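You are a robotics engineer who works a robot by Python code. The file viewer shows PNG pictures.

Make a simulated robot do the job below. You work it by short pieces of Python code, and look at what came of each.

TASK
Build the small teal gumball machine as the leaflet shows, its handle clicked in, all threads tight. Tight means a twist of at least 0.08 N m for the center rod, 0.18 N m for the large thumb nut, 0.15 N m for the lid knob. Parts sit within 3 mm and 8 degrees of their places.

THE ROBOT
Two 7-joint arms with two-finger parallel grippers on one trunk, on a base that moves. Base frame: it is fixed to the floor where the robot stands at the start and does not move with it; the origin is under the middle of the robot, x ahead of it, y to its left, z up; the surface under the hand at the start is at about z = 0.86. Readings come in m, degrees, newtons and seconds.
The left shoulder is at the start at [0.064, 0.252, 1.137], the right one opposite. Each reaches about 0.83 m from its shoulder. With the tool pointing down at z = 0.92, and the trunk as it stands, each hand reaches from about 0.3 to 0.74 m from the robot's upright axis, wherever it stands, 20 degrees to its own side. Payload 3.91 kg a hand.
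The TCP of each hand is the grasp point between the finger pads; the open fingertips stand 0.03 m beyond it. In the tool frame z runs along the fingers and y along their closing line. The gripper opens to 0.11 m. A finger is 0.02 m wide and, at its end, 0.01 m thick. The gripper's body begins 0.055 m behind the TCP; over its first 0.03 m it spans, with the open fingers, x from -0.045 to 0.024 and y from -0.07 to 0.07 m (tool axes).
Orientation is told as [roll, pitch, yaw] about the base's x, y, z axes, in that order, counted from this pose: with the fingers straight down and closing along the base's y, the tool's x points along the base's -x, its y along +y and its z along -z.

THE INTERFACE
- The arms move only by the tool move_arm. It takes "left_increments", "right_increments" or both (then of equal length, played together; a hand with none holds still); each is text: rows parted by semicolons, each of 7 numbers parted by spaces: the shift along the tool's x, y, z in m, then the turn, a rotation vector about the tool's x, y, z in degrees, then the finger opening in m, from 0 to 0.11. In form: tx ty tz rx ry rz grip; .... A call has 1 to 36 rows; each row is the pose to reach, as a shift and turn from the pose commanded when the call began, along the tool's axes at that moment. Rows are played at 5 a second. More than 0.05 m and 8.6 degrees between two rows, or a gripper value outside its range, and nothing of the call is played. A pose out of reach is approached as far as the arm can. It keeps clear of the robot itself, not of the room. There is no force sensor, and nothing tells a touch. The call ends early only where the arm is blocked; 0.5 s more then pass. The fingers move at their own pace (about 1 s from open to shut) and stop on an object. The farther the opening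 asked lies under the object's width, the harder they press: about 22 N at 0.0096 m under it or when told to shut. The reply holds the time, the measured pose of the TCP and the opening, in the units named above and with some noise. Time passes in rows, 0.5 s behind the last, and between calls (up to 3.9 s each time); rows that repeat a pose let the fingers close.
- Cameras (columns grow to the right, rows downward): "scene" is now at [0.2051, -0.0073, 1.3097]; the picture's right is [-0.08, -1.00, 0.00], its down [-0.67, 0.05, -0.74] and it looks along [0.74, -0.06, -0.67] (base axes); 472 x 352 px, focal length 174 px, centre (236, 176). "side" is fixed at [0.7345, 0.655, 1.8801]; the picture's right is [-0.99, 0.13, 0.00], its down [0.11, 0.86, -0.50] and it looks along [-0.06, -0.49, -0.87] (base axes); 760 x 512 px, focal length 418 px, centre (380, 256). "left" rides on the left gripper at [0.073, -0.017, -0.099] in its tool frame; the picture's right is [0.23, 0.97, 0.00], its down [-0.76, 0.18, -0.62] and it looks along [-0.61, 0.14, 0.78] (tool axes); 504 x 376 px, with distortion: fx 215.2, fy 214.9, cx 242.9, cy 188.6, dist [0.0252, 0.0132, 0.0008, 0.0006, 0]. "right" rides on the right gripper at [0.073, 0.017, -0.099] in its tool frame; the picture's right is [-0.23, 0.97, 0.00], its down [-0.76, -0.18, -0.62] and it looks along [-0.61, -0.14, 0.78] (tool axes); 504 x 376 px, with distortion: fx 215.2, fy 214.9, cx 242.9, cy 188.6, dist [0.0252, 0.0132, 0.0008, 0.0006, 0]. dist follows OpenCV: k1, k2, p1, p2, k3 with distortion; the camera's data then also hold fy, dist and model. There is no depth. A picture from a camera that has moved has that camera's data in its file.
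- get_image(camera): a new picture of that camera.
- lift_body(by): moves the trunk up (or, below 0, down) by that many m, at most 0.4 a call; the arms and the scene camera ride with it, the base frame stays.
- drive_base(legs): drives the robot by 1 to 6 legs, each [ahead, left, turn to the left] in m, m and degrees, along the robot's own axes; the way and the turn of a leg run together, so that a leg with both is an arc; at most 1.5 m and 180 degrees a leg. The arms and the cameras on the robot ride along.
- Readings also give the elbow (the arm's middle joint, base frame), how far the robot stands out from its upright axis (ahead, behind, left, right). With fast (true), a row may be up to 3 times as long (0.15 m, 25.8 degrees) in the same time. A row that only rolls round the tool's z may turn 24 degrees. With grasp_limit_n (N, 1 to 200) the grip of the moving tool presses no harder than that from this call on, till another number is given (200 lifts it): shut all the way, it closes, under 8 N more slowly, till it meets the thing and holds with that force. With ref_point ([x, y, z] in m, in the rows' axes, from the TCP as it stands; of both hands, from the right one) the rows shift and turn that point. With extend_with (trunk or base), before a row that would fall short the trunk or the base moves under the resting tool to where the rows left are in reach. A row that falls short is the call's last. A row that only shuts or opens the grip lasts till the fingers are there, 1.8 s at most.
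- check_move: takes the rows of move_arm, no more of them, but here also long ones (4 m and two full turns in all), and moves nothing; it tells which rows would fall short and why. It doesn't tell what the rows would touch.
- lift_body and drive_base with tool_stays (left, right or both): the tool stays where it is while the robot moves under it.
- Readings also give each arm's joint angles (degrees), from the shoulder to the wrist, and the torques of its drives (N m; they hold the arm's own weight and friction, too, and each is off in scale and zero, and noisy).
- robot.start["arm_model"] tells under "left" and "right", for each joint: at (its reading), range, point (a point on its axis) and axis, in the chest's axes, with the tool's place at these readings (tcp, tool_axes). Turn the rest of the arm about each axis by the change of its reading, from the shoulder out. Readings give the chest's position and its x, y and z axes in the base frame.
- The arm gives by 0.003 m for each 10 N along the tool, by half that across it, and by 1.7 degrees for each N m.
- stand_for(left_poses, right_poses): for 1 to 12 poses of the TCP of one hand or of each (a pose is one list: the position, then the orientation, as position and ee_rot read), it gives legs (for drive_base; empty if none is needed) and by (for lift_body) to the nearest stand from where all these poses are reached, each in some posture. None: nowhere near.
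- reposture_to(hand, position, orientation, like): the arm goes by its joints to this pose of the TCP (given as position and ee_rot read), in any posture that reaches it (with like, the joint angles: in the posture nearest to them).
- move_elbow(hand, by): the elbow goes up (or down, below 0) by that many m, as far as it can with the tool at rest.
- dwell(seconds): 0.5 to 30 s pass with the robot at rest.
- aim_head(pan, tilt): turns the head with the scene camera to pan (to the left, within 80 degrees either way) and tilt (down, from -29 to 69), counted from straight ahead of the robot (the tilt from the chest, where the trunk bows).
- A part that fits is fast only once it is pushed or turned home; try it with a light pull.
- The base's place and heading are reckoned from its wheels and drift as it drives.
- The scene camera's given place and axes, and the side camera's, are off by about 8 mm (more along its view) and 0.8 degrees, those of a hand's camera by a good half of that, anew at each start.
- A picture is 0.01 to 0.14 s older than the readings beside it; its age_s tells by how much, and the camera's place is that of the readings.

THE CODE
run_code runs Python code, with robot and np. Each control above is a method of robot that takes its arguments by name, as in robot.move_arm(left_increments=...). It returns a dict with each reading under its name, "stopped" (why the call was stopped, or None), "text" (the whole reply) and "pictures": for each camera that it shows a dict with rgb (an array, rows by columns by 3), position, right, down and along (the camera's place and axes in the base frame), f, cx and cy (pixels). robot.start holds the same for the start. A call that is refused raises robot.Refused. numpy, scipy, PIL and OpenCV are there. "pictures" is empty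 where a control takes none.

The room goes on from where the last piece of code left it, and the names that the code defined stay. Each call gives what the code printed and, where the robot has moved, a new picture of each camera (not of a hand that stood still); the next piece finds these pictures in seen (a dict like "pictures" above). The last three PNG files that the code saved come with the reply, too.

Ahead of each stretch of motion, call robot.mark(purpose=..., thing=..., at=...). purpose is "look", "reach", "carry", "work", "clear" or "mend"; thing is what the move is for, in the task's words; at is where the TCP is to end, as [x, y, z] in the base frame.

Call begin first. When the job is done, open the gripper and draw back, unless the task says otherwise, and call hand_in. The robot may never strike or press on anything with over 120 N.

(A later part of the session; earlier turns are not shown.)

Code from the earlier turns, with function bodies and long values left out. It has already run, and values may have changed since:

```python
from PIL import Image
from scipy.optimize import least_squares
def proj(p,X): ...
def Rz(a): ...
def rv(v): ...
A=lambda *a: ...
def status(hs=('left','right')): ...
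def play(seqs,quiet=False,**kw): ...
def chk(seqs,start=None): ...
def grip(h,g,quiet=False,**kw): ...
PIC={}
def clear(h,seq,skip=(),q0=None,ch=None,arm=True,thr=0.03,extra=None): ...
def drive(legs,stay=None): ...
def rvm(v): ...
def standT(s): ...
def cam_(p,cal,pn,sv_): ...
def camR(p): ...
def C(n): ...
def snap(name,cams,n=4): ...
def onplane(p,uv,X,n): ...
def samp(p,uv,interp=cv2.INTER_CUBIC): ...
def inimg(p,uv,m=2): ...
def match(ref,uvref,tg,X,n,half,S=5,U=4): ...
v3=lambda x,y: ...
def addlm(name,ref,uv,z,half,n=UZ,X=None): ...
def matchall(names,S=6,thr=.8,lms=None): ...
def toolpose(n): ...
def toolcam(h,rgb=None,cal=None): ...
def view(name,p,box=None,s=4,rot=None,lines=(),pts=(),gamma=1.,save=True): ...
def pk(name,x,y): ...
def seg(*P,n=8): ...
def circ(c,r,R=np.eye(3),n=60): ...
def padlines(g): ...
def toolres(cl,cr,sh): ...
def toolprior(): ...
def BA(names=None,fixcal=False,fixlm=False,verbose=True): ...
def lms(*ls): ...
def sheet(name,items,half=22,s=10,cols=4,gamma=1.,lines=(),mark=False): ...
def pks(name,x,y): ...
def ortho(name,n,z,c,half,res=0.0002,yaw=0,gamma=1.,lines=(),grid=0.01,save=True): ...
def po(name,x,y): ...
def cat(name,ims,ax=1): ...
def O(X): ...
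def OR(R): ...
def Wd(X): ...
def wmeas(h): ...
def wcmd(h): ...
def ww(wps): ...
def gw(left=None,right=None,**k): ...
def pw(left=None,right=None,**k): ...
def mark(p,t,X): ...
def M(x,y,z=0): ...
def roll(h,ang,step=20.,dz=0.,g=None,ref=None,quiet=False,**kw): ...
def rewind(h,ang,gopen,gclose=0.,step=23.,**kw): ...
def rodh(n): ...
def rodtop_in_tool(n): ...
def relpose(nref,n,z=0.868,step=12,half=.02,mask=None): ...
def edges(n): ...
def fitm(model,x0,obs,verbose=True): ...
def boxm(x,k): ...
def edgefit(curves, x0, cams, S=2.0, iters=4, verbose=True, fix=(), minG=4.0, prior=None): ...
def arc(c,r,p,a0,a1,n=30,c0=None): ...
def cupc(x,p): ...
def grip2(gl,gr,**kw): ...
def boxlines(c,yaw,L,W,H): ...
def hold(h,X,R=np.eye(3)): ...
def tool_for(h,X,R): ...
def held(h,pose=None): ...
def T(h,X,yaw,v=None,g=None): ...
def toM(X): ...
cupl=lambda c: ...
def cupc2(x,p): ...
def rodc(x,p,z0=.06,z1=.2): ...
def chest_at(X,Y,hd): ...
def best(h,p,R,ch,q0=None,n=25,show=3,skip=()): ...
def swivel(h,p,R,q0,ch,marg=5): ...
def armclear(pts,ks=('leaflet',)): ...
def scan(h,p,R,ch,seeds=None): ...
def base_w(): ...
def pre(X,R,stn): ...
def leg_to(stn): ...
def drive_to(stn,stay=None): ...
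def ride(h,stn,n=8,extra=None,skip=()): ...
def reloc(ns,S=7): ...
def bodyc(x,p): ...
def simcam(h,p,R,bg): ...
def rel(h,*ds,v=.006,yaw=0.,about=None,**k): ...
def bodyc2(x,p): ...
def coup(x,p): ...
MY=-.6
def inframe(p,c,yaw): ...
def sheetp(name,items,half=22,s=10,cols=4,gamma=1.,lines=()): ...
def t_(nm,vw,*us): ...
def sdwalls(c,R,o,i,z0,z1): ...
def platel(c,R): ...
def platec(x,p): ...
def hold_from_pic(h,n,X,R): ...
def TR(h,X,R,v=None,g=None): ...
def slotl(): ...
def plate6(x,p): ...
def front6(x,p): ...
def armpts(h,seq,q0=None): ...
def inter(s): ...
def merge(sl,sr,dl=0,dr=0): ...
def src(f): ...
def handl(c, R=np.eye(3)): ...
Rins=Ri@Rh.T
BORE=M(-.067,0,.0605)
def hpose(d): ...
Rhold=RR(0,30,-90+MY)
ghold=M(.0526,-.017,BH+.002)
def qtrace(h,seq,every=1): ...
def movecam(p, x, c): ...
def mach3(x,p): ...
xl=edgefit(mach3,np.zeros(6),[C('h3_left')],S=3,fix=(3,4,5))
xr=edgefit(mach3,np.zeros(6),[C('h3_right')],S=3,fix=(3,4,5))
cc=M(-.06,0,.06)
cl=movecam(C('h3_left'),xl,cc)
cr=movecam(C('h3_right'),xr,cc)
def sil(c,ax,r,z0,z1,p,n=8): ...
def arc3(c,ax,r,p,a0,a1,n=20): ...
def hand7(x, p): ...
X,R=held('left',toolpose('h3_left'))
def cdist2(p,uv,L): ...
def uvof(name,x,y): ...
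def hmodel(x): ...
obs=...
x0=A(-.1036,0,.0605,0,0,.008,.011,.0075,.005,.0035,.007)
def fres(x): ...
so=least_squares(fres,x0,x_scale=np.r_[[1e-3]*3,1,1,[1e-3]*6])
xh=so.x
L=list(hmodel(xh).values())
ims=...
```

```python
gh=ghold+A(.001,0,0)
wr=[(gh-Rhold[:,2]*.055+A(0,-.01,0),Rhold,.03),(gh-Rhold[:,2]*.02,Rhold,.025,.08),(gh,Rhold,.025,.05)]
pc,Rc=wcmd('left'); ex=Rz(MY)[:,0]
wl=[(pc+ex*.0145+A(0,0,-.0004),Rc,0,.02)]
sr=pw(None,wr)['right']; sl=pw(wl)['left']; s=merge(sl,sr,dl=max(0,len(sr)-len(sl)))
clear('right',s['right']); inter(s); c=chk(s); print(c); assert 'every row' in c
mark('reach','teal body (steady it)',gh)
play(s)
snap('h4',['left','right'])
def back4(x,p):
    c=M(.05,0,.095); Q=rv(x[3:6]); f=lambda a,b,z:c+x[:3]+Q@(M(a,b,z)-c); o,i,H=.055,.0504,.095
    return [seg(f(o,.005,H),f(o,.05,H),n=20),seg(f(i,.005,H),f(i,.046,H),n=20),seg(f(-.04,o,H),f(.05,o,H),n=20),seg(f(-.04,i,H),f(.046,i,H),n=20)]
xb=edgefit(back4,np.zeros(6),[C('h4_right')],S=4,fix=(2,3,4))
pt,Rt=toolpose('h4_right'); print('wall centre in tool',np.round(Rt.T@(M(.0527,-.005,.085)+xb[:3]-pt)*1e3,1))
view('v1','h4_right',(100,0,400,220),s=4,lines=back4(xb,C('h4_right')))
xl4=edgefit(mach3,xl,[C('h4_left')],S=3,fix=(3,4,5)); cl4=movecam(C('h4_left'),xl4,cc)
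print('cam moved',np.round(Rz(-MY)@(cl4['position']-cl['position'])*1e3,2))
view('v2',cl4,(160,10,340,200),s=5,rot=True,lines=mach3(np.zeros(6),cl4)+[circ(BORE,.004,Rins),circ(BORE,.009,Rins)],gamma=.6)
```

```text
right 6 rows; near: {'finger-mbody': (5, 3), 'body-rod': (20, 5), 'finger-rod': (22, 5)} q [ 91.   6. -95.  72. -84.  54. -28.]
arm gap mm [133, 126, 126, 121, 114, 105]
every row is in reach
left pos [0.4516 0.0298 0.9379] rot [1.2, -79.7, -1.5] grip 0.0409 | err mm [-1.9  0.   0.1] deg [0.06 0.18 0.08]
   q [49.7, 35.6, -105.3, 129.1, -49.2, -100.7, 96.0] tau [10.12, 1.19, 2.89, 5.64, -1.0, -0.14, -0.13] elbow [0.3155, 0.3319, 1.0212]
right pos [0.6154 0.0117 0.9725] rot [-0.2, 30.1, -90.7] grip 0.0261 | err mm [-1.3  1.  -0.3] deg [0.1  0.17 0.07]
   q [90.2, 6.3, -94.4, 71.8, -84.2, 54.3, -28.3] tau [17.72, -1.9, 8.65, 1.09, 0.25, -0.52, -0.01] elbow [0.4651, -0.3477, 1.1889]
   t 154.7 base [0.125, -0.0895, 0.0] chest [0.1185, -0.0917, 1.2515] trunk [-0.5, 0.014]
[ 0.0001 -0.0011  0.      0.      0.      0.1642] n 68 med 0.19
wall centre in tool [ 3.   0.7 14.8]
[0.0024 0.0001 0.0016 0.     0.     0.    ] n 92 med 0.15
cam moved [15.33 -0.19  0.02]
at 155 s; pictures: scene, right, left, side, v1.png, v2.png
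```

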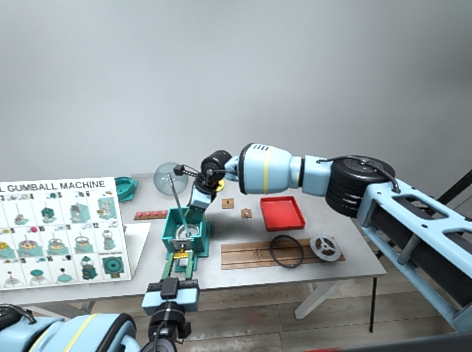

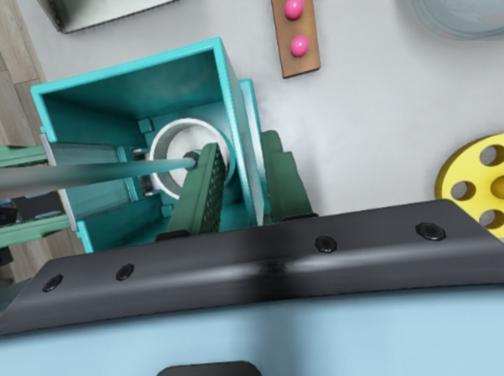

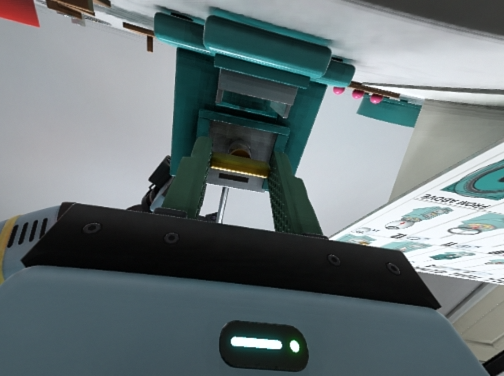

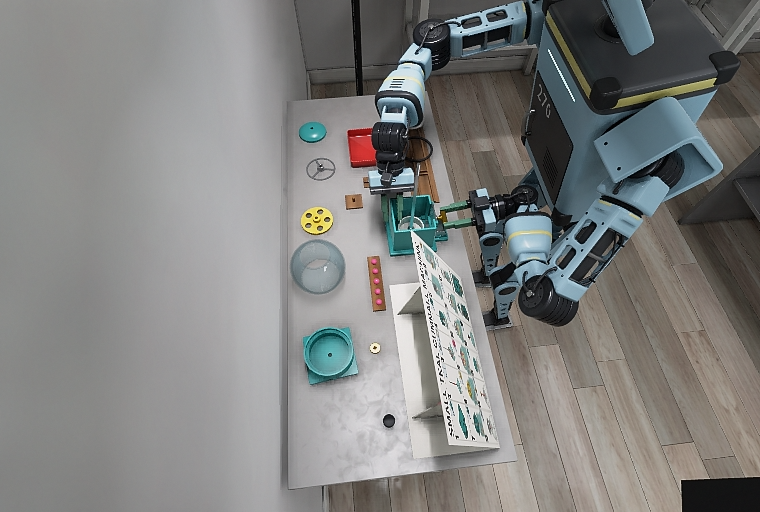

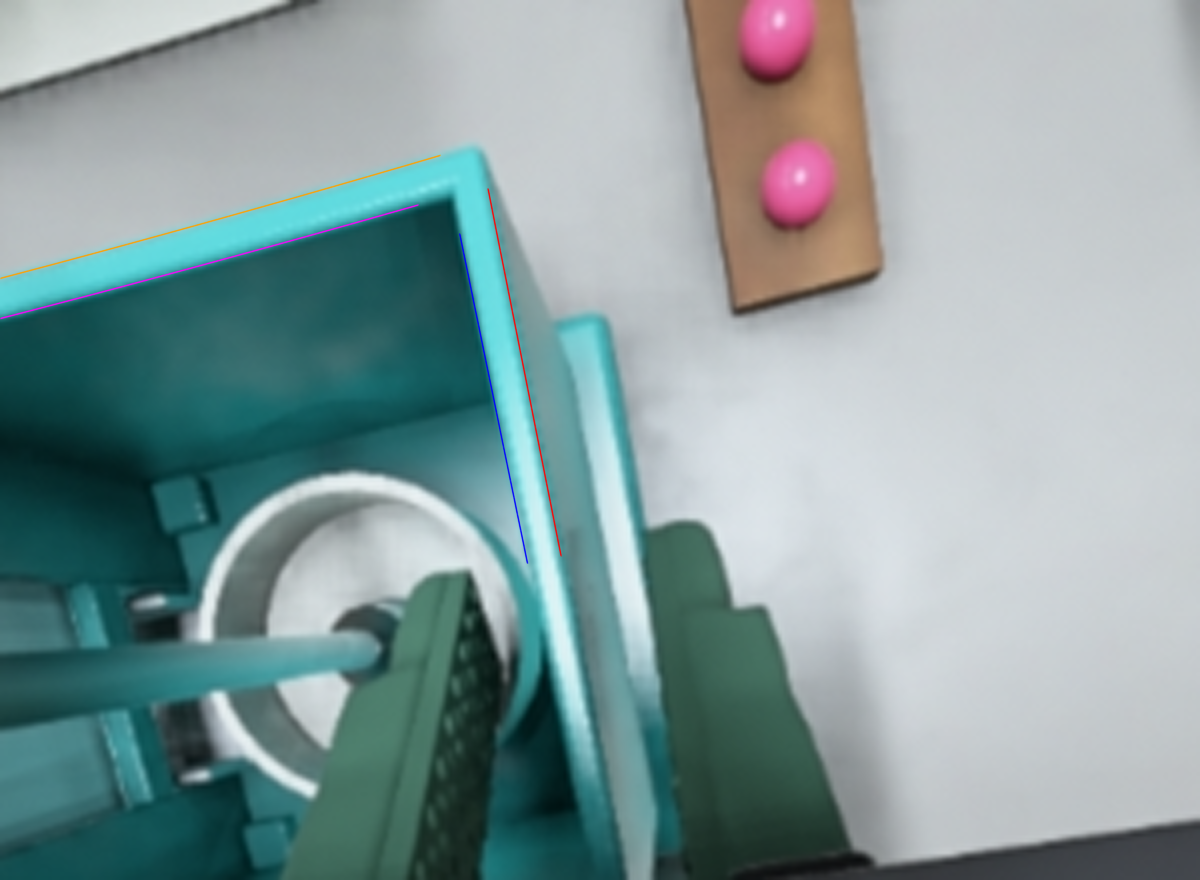

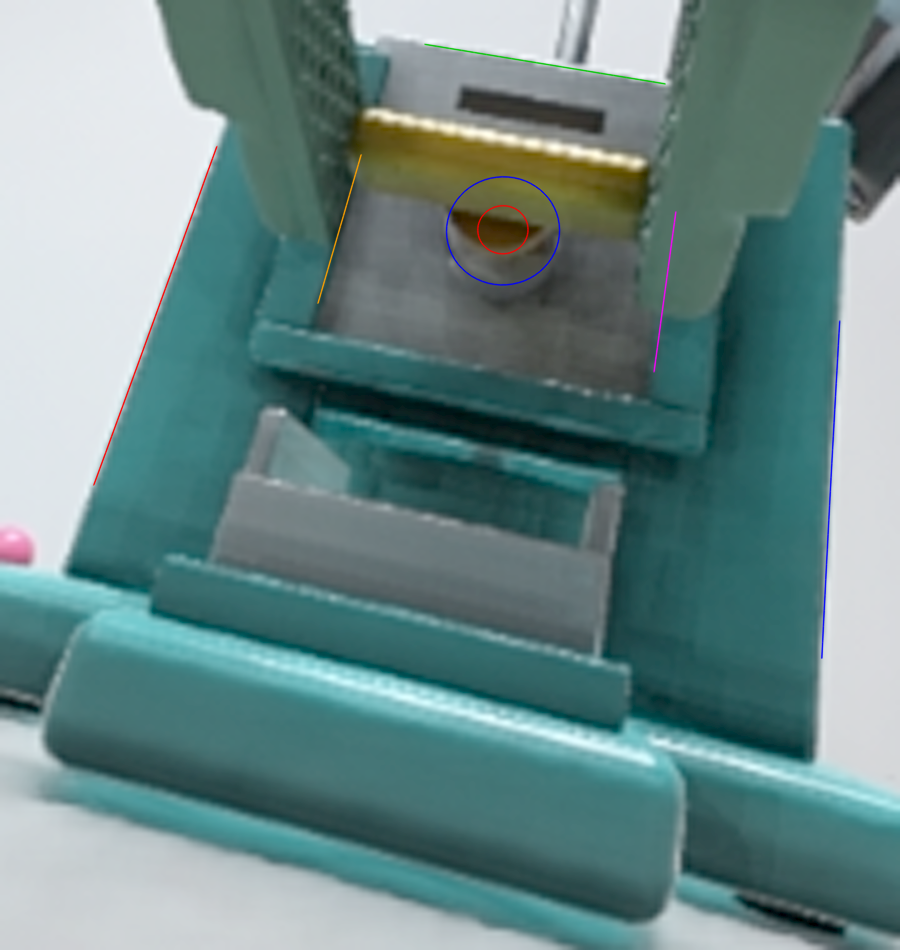

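```python
mark('work','teal body (steady it)',gh)
grip('right',0)
snap('h5',['left','right'])
def hstate(n,x0):
    x=edgefit(mach3,x0,[C(n)],S=3,fix=(3,4,5),verbose=False); c=movecam(C(n),x,cc)
    d=Rz(-MY)@(c['position']-cl['position']); print(n,'machine shift',np.round(x[:3]*1e3,1),'tip',np.round((A(-.0866,-.0001,.061)+d)*1e3,2))
    return x,c
xl5,cl5=hstate('h5_left',xl4)
ims=[view('a',cl4,(205,120,285,190),s=9,rot=True,gamma=.6,save=False),view('b',cl5,(205,120,285,190),s=9,rot=True,gamma=.6,save=False)]
Image.fromarray(np.concatenate(ims[:2],1)).save('v1.png')
```

```text
right pos [0.6155 0.0117 0.9724] rot [-0.2, 30.1, -90.7] grip 0.0049 | err mm [-1.2  1.  -0.4] deg [0.1  0.17 0.07]
   q [90.2, 6.3, -94.4, 71.9, -84.2, 54.3, -28.3] tau [18.16, -1.68, 8.48, 1.71, 0.23, -0.6, 0.05] elbow [0.4651, -0.3477, 1.1889]
   t 155.5 base [0.125, -0.0894, 0.0] chest [0.1187, -0.0916, 1.2515] trunk [-0.5, 0.014]
h5_left machine shift [2.  0.1 1.6] tip [-70.85  -0.27  61.05]
at 156 s; pictures: scene, right, side, v1.png
```

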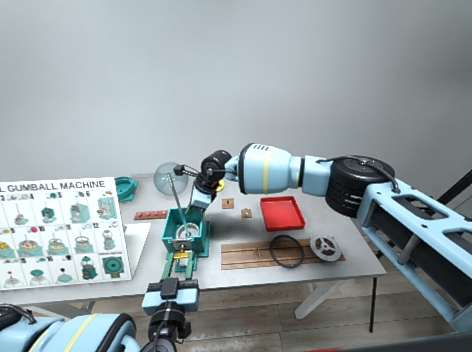

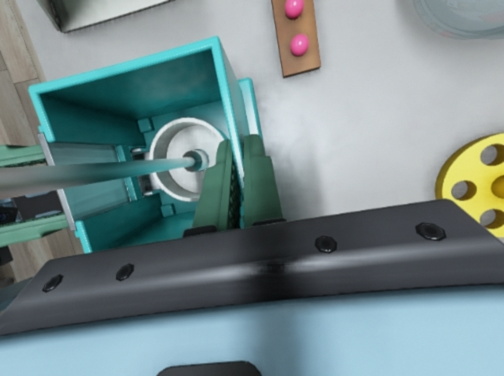

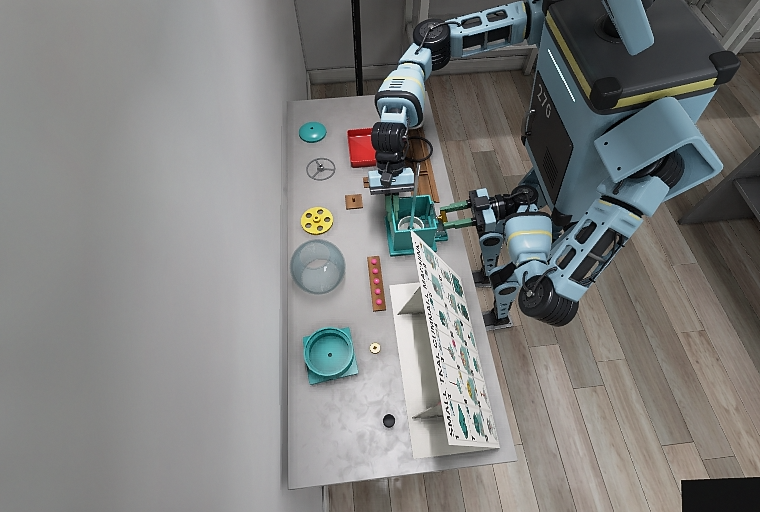

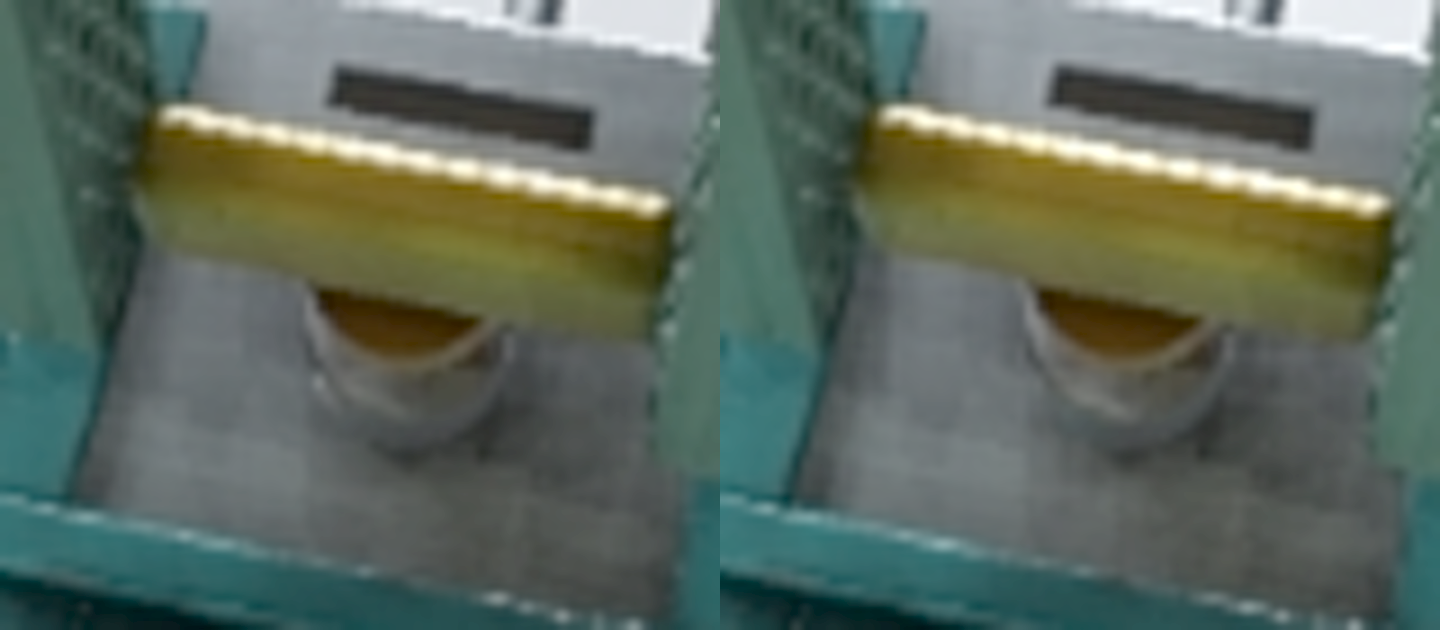

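```python
pc,Rc=wcmd('left')
mark('work','gold handle',pc+ex*.011)
rel('left',ex*.011+A(0,0,-.0004),v=.01)
status(['right'])
snap('h6',['left','right'])
xl6,cl6=hstate('h6_left',xl5)
ims=[view('a',cl5,(205,120,285,190),s=9,rot=True,gamma=.6,save=False),view('b',cl6,(205,120,285,190),s=9,rot=True,gamma=.6,save=False)]
Image.fromarray(np.concatenate(ims[:2],1)).save('v1.png')
```

```text
left pos [0.461  0.0285 0.9379] rot [1.2, -79.7, -1.8] grip 0.0409 | err mm [-3.5 -1.2  0.5] deg [ 0.06  0.18 -0.22]
   q [50.3, 35.8, -104.3, 128.2, -48.1, -99.2, 96.3] tau [11.82, 1.26, 3.99, 5.09, -1.23, -0.11, -0.12] elbow [0.3163, 0.3301, 1.022]
   t 156.7 base [0.125, -0.0894, 0.0] chest [0.1187, -0.0915, 1.2515] trunk [-0.5, 0.014]
right pos [0.6164 0.0113 0.9717] rot [0.1, 30.1, -90.5] grip 0.0049 | err mm [-0.3  0.6 -1.1] deg [ 0.1  -0.09  0.12]
   q [90.2, 6.3, -94.3, 71.7, -84.1, 54.4, -28.5] tau [17.42, -3.03, 8.65, 2.23, 0.58, -0.36, 0.1] elbow [0.4651, -0.3477, 1.1889]
   t 156.7 base [0.125, -0.0894, 0.0] chest [0.1187, -0.0915, 1.2515] trunk [-0.5, 0.014]
h6_left machine shift [4.4 0.5 1.4] tip [-61.94   0.49  61.01]
at 157 s; pictures: scene, left, side, v1.png
```

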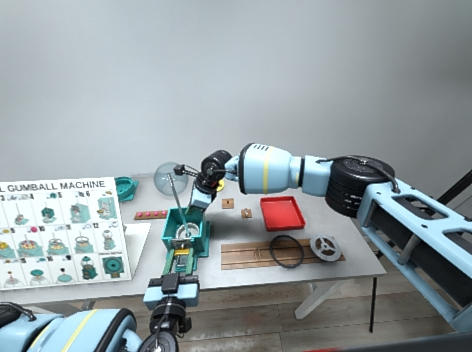

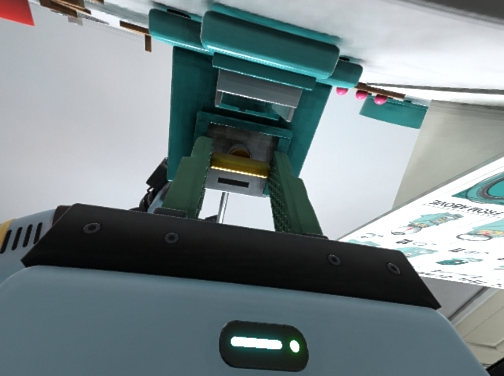

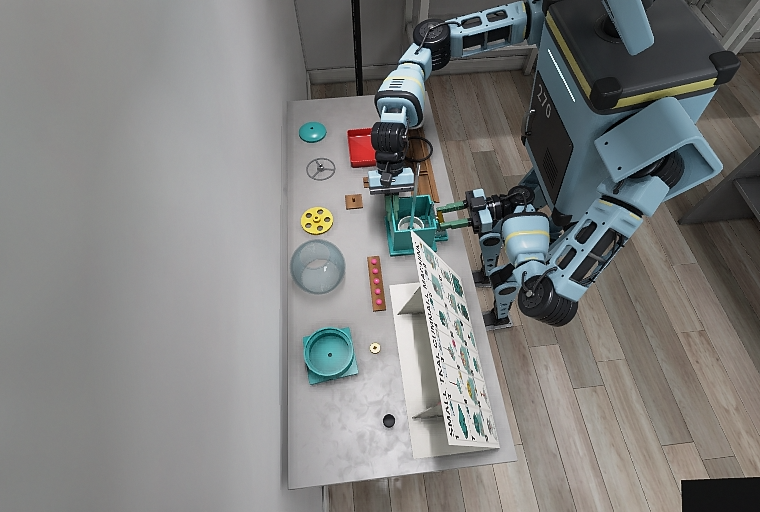

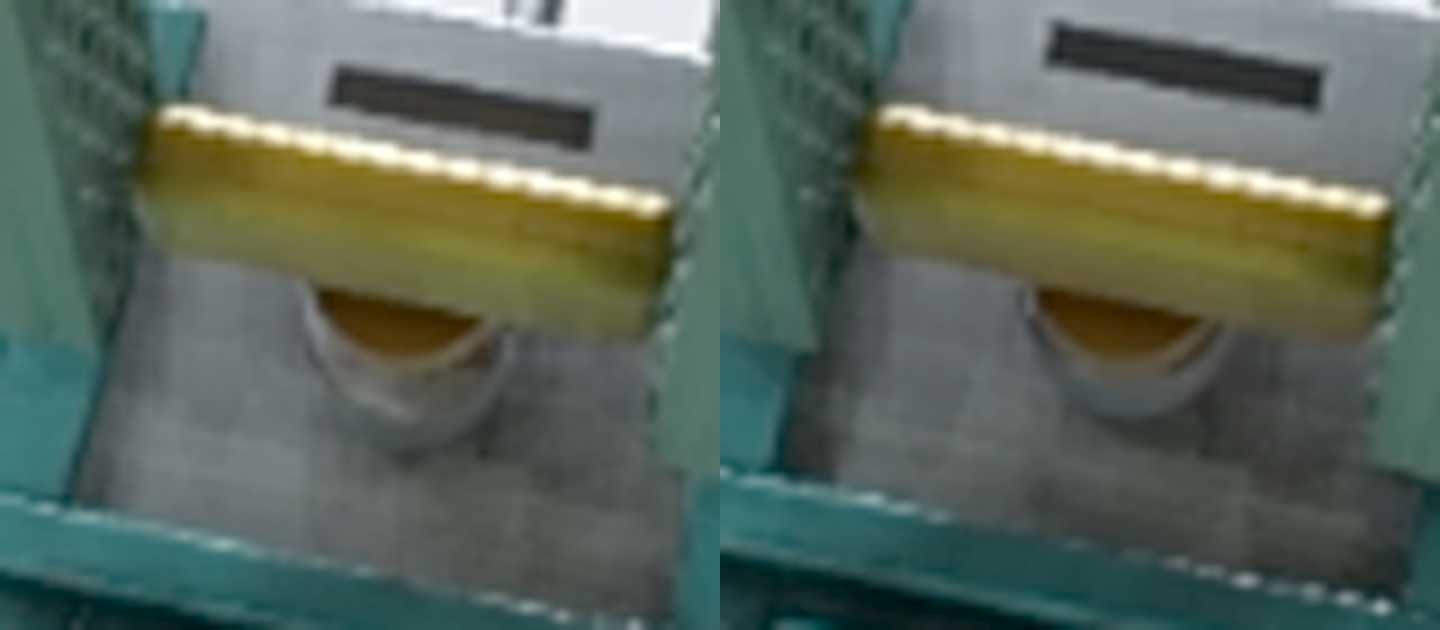

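```python
pl,Rl=wcmd('left'); pr_,Rr=wcmd('right')
gw([(pl+ex*.0035,Rl,None,.006)],[(pr_-ex*.0012,Rr,None,.002)])
snap('h7',['left','right'])
xl7,cl7=hstate('h7_left',xl6)
ims=[view('a',cl6,(205,120,285,190),s=9,rot=True,gamma=.6,save=False),view('b',cl7,(205,120,285,190),s=9,rot=True,gamma=.6,save=False)]
Image.fromarray(np.concatenate(ims[:2],1)).save('v1.png')
ims=[view('a',n,(0,110,130,260),s=4,gamma=.8,save=False) for n in ('h5_right','h6_right','h7_right')]
Image.fromarray(np.concatenate(ims,1)).save('v2.png')
```

```text
left pos [0.4611 0.0284 0.9378] rot [1.1, -79.6, -1.7] grip 0.0409 | err mm [-6.9 -1.2  0.4] deg [ 0.05  0.28 -0.21]
   q [50.3, 35.9, -104.3, 128.2, -48.0, -99.0, 96.3] tau [12.93, 0.59, 6.11, 3.33, -1.07, -0.08, -0.18] elbow [0.3163, 0.3301, 1.022]
right pos [0.6163 0.0112 0.9718] rot [0.2, 30.1, -90.5] grip 0.0049 | err mm [ 0.8  0.5 -1. ] deg [ 0.1  -0.17  0.07]
   q [90.1, 6.4, -94.3, 71.7, -84.2, 54.3, -28.5] tau [17.39, -3.12, 7.74, 4.15, 1.04, -0.1, 0.13] elbow [0.4651, -0.3477, 1.1889]
   t 157.3 base [0.1249, -0.0894, 0.0] chest [0.1182, -0.0914, 1.2515] trunk [-0.5, 0.014]
h7_left machine shift [4.2 0.5 1.3] tip [-61.62   0.59  61.02]
at 157 s; pictures: scene, side, v1.png, v2.png
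```

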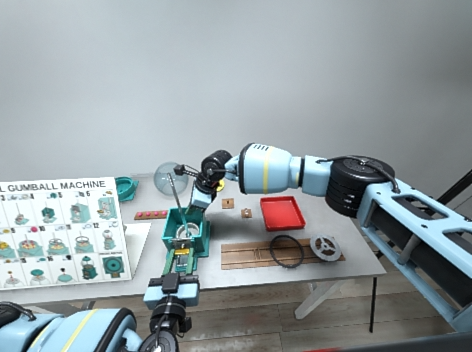

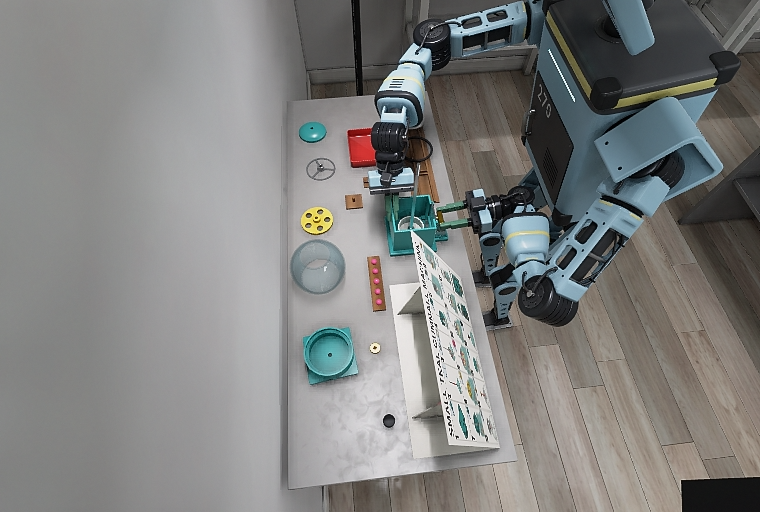

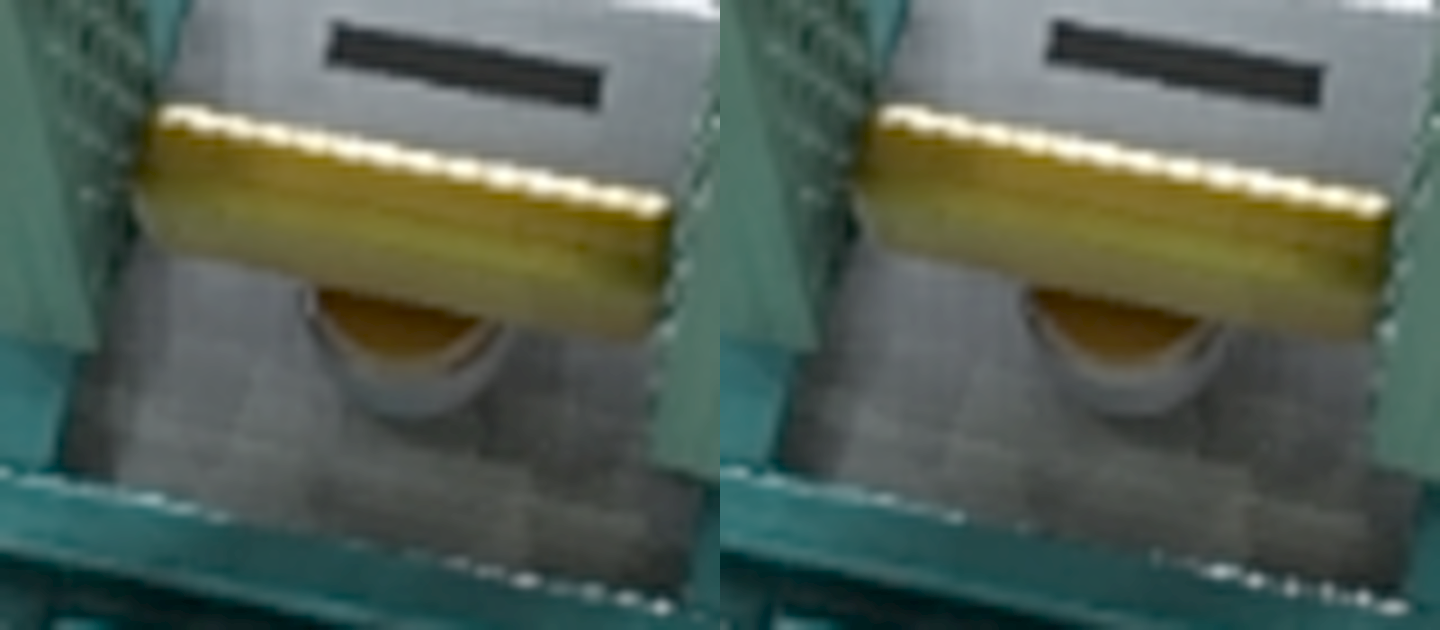

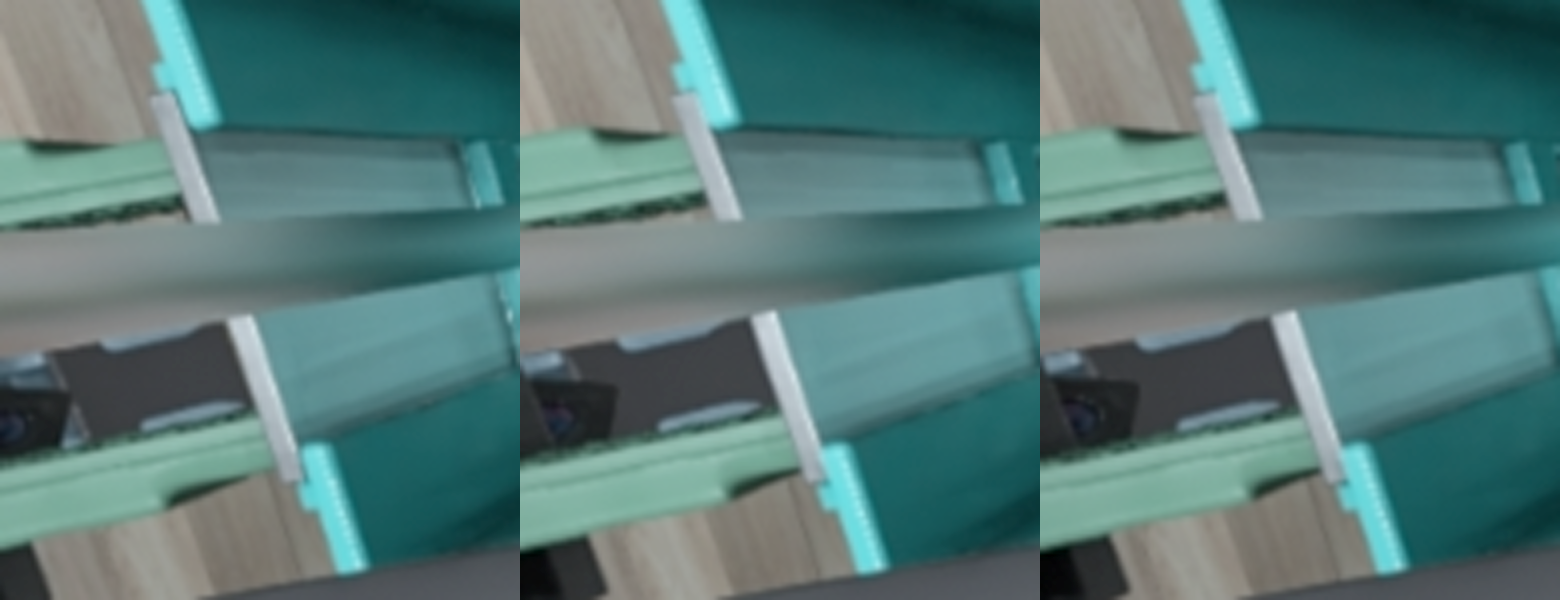

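```python
snap('h7',['scene','side'],n=12); snap('h7b',['left'],n=12)
Rx=Rz(MY)@rv([0,90,0])
def hubl(dx):
    x=xh.copy(); x[4]=0; x[:3]+=dx; x[1]+=.0006; m=hmodel(x); return [m['hub']]
d7=Rz(-MY)@(cl7['position']-cl['position']); d5=Rz(-MY)@(cl5['position']-cl['position'])
Lb=[circ(M(-.067,0,.0605),.009,Rx),circ(M(-.0595,0,.0605),.009,Rx)]
cl7b=dict(cl7); cl7b['rgb']=PIC['h7b_left']['rgb']
ims=[view('a',c,(222,125,262,160),s=12,rot=True,gamma=.5,save=False,lines=Lb+hubl(d)) for c,d in((cl,np.zeros(3)),(cl5,d5),(cl7b,d7))]
ims2=[view('a',c,(222,125,262,160),s=12,rot=True,gamma=.5,save=False) for c in(cl,cl5,cl7b)]
Image.fromarray(np.concatenate([np.concatenate(ims,1),np.concatenate(ims2,1)],0)).save('v1.png')
sheet('v2',[('h7_scene',BORE),('h7_side',BORE)],half=20,s=16,cols=2,gamma=.8)
```

```text
at 157 s; pictures: v1.png, v2.png
```

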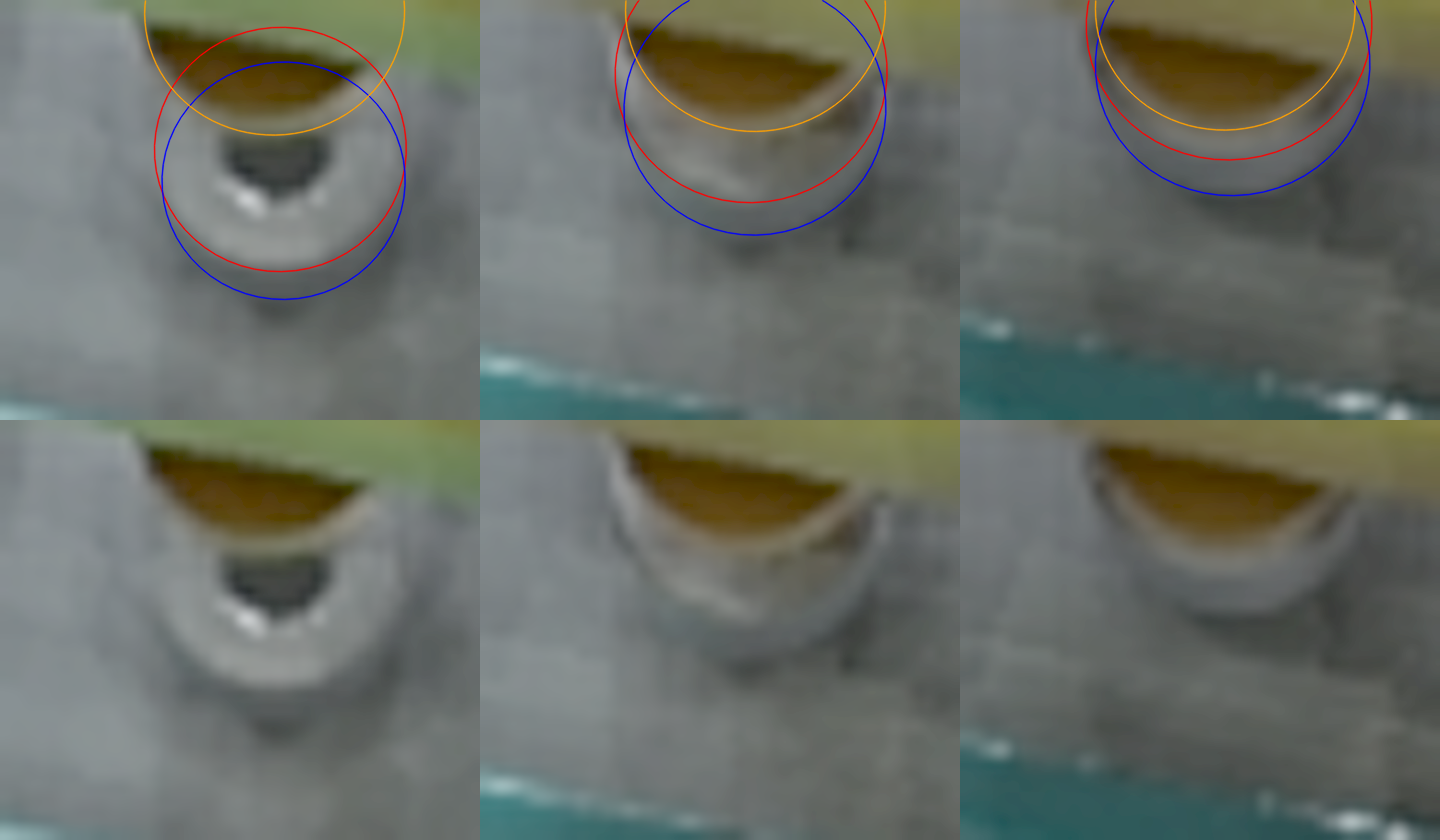

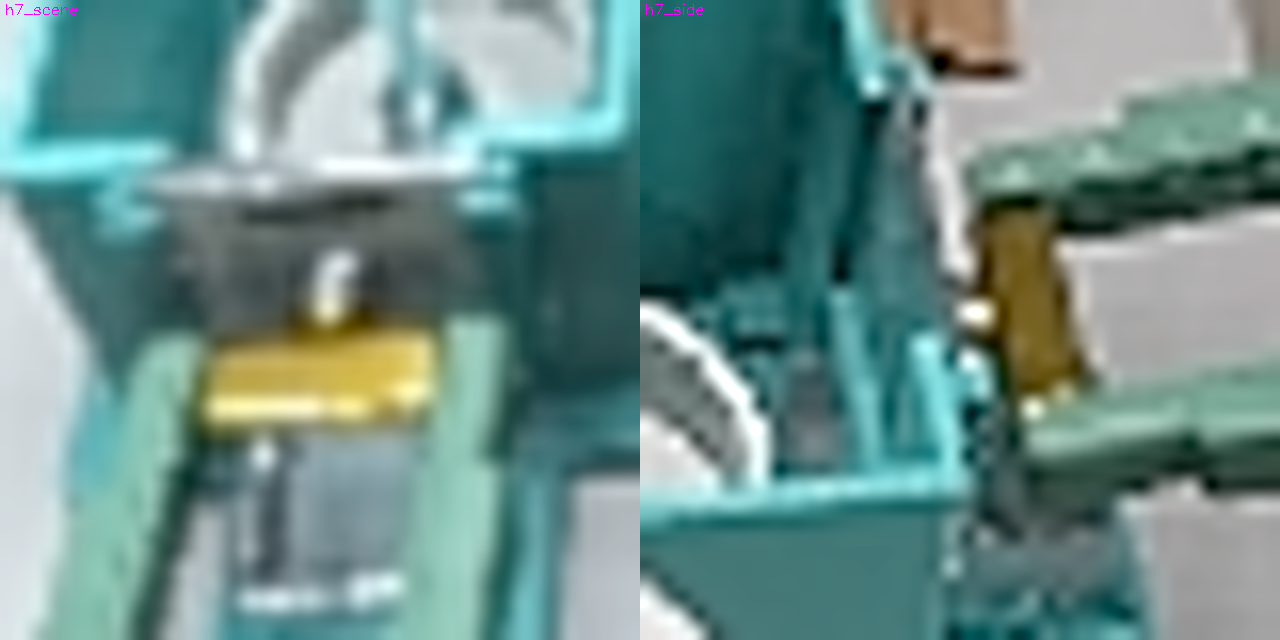

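```python
pl,Rl=wcmd('left'); pr_,Rr=wcmd('right')
gw([(pl+ex*.003,Rl,None,.006)],[(pr_-ex*.0012,Rr,None,.0024)])
snap('h8',['left'],n=8)
xl8,cl8=hstate('h8_left',xl7)
ims=[view('a',cl7b,(205,120,285,190),s=9,rot=True,gamma=.6,save=False),view('b',cl8,(205,120,285,190),s=9,rot=True,gamma=.6,save=False)]
Image.fromarray(np.concatenate(ims[:2],1)).save('v1.png')
```

```text
left pos [0.4613 0.0284 0.9378] rot [1.0, -79.5, -1.7] grip 0.0408 | err mm [-9.7 -1.2  0.4] deg [ 0.03  0.38 -0.31]
   q [50.3, 35.9, -104.1, 128.2, -47.8, -98.9, 96.3] tau [14.81, 1.67, 7.27, 2.16, -1.04, -0.06, -0.17] elbow [0.3163, 0.3301, 1.022]
right pos [0.6162 0.0111 0.972 ] rot [0.2, 30.1, -90.6] grip 0.0049 | err mm [ 1.9  0.4 -0.8] deg [ 0.1  -0.17 -0.03]
   q [90.2, 6.4, -94.4, 71.8, -84.4, 54.2, -28.3] tau [16.64, -3.95, 7.66, 4.78, 1.41, 0.22, 0.1] elbow [0.4657, -0.3505, 1.1866]
   t 158.0 base [0.1249, -0.0894, 0.0] chest [0.1171, -0.0901, 1.2525] trunk [-0.5, 0.014]
h8_left machine shift [ 3.  -0.3  0.6] tip [-61.63   0.57  61.13]
at 158 s; pictures: scene, side, v1.png
```

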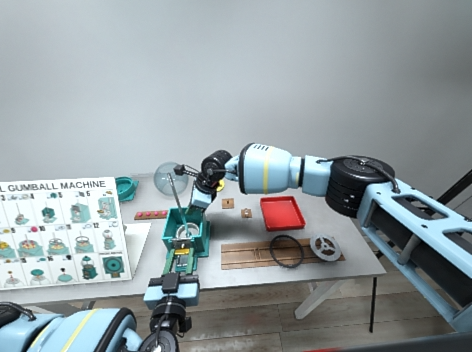

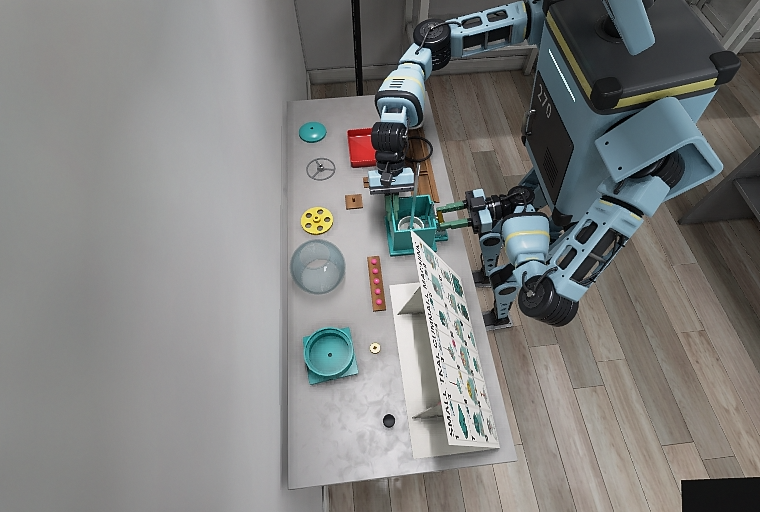

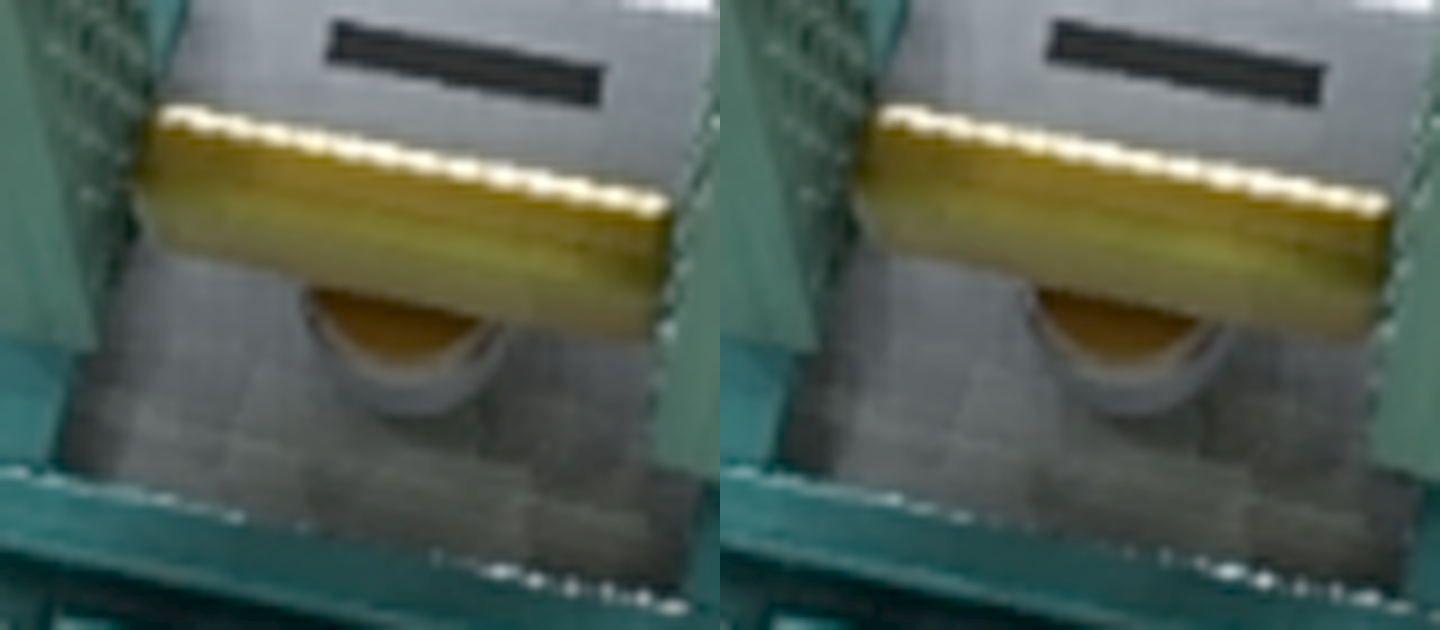

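```python
pl,Rl=wcmd('left'); pr_,Rr=wcmd('right')
gw([(pl-ex*.0125,Rl,None,.012)],[(pr_+ex*.0027,Rr,None,.0026)])
snap('h9',['left','right'],n=8)
xl9,cl9=hstate('h9_left',xl8)
ims=[view('a',cl8,(205,120,285,190),s=9,rot=True,gamma=.6,save=False),view('b',cl9,(205,120,285,190),s=9,rot=True,gamma=.6,save=False)]
Image.fromarray(np.concatenate(ims[:2],1)).save('v1.png')
ims=[view('a',n,(0,110,130,260),s=4,gamma=.8,save=False) for n in ('h5_right','h7_right','h9_right')]
Image.fromarray(np.concatenate(ims,1)).save('v2.png')
```

```text
left pos [0.4596 0.0298 0.9386] rot [1.3, -79.5, -1.8] grip 0.0411 | err mm [1.1 0.1 1.2] deg [ 0.09  0.38 -0.12]
   q [49.7, 36.0, -104.0, 128.5, -48.4, -99.3, 95.9] tau [9.9, 0.85, 2.5, 6.75, -1.32, -0.29, -0.12] elbow [0.3158, 0.3337, 1.0215]
right pos [0.615  0.0103 0.9727] rot [-0.1, 30.1, -90.8] grip 0.0049 | err mm [-2.  -0.4 -0.1] deg [ 0.1   0.09 -0.08]
   q [90.2, 6.4, -94.4, 72.0, -84.3, 54.3, -28.1] tau [18.94, -0.51, 8.49, 0.22, -0.03, -0.6, -0.03] elbow [0.4657, -0.3505, 1.1866]
   t 159.0 base [0.1251, -0.0895, -0.1] chest [0.1194, -0.0903, 1.2516] trunk [-0.5, 0.014]
h9_left machine shift [ 1.9 -0.6  2.5] tip [-62.46   0.3   60.62]
at 159 s; pictures: scene, side, v1.png, v2.png
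```

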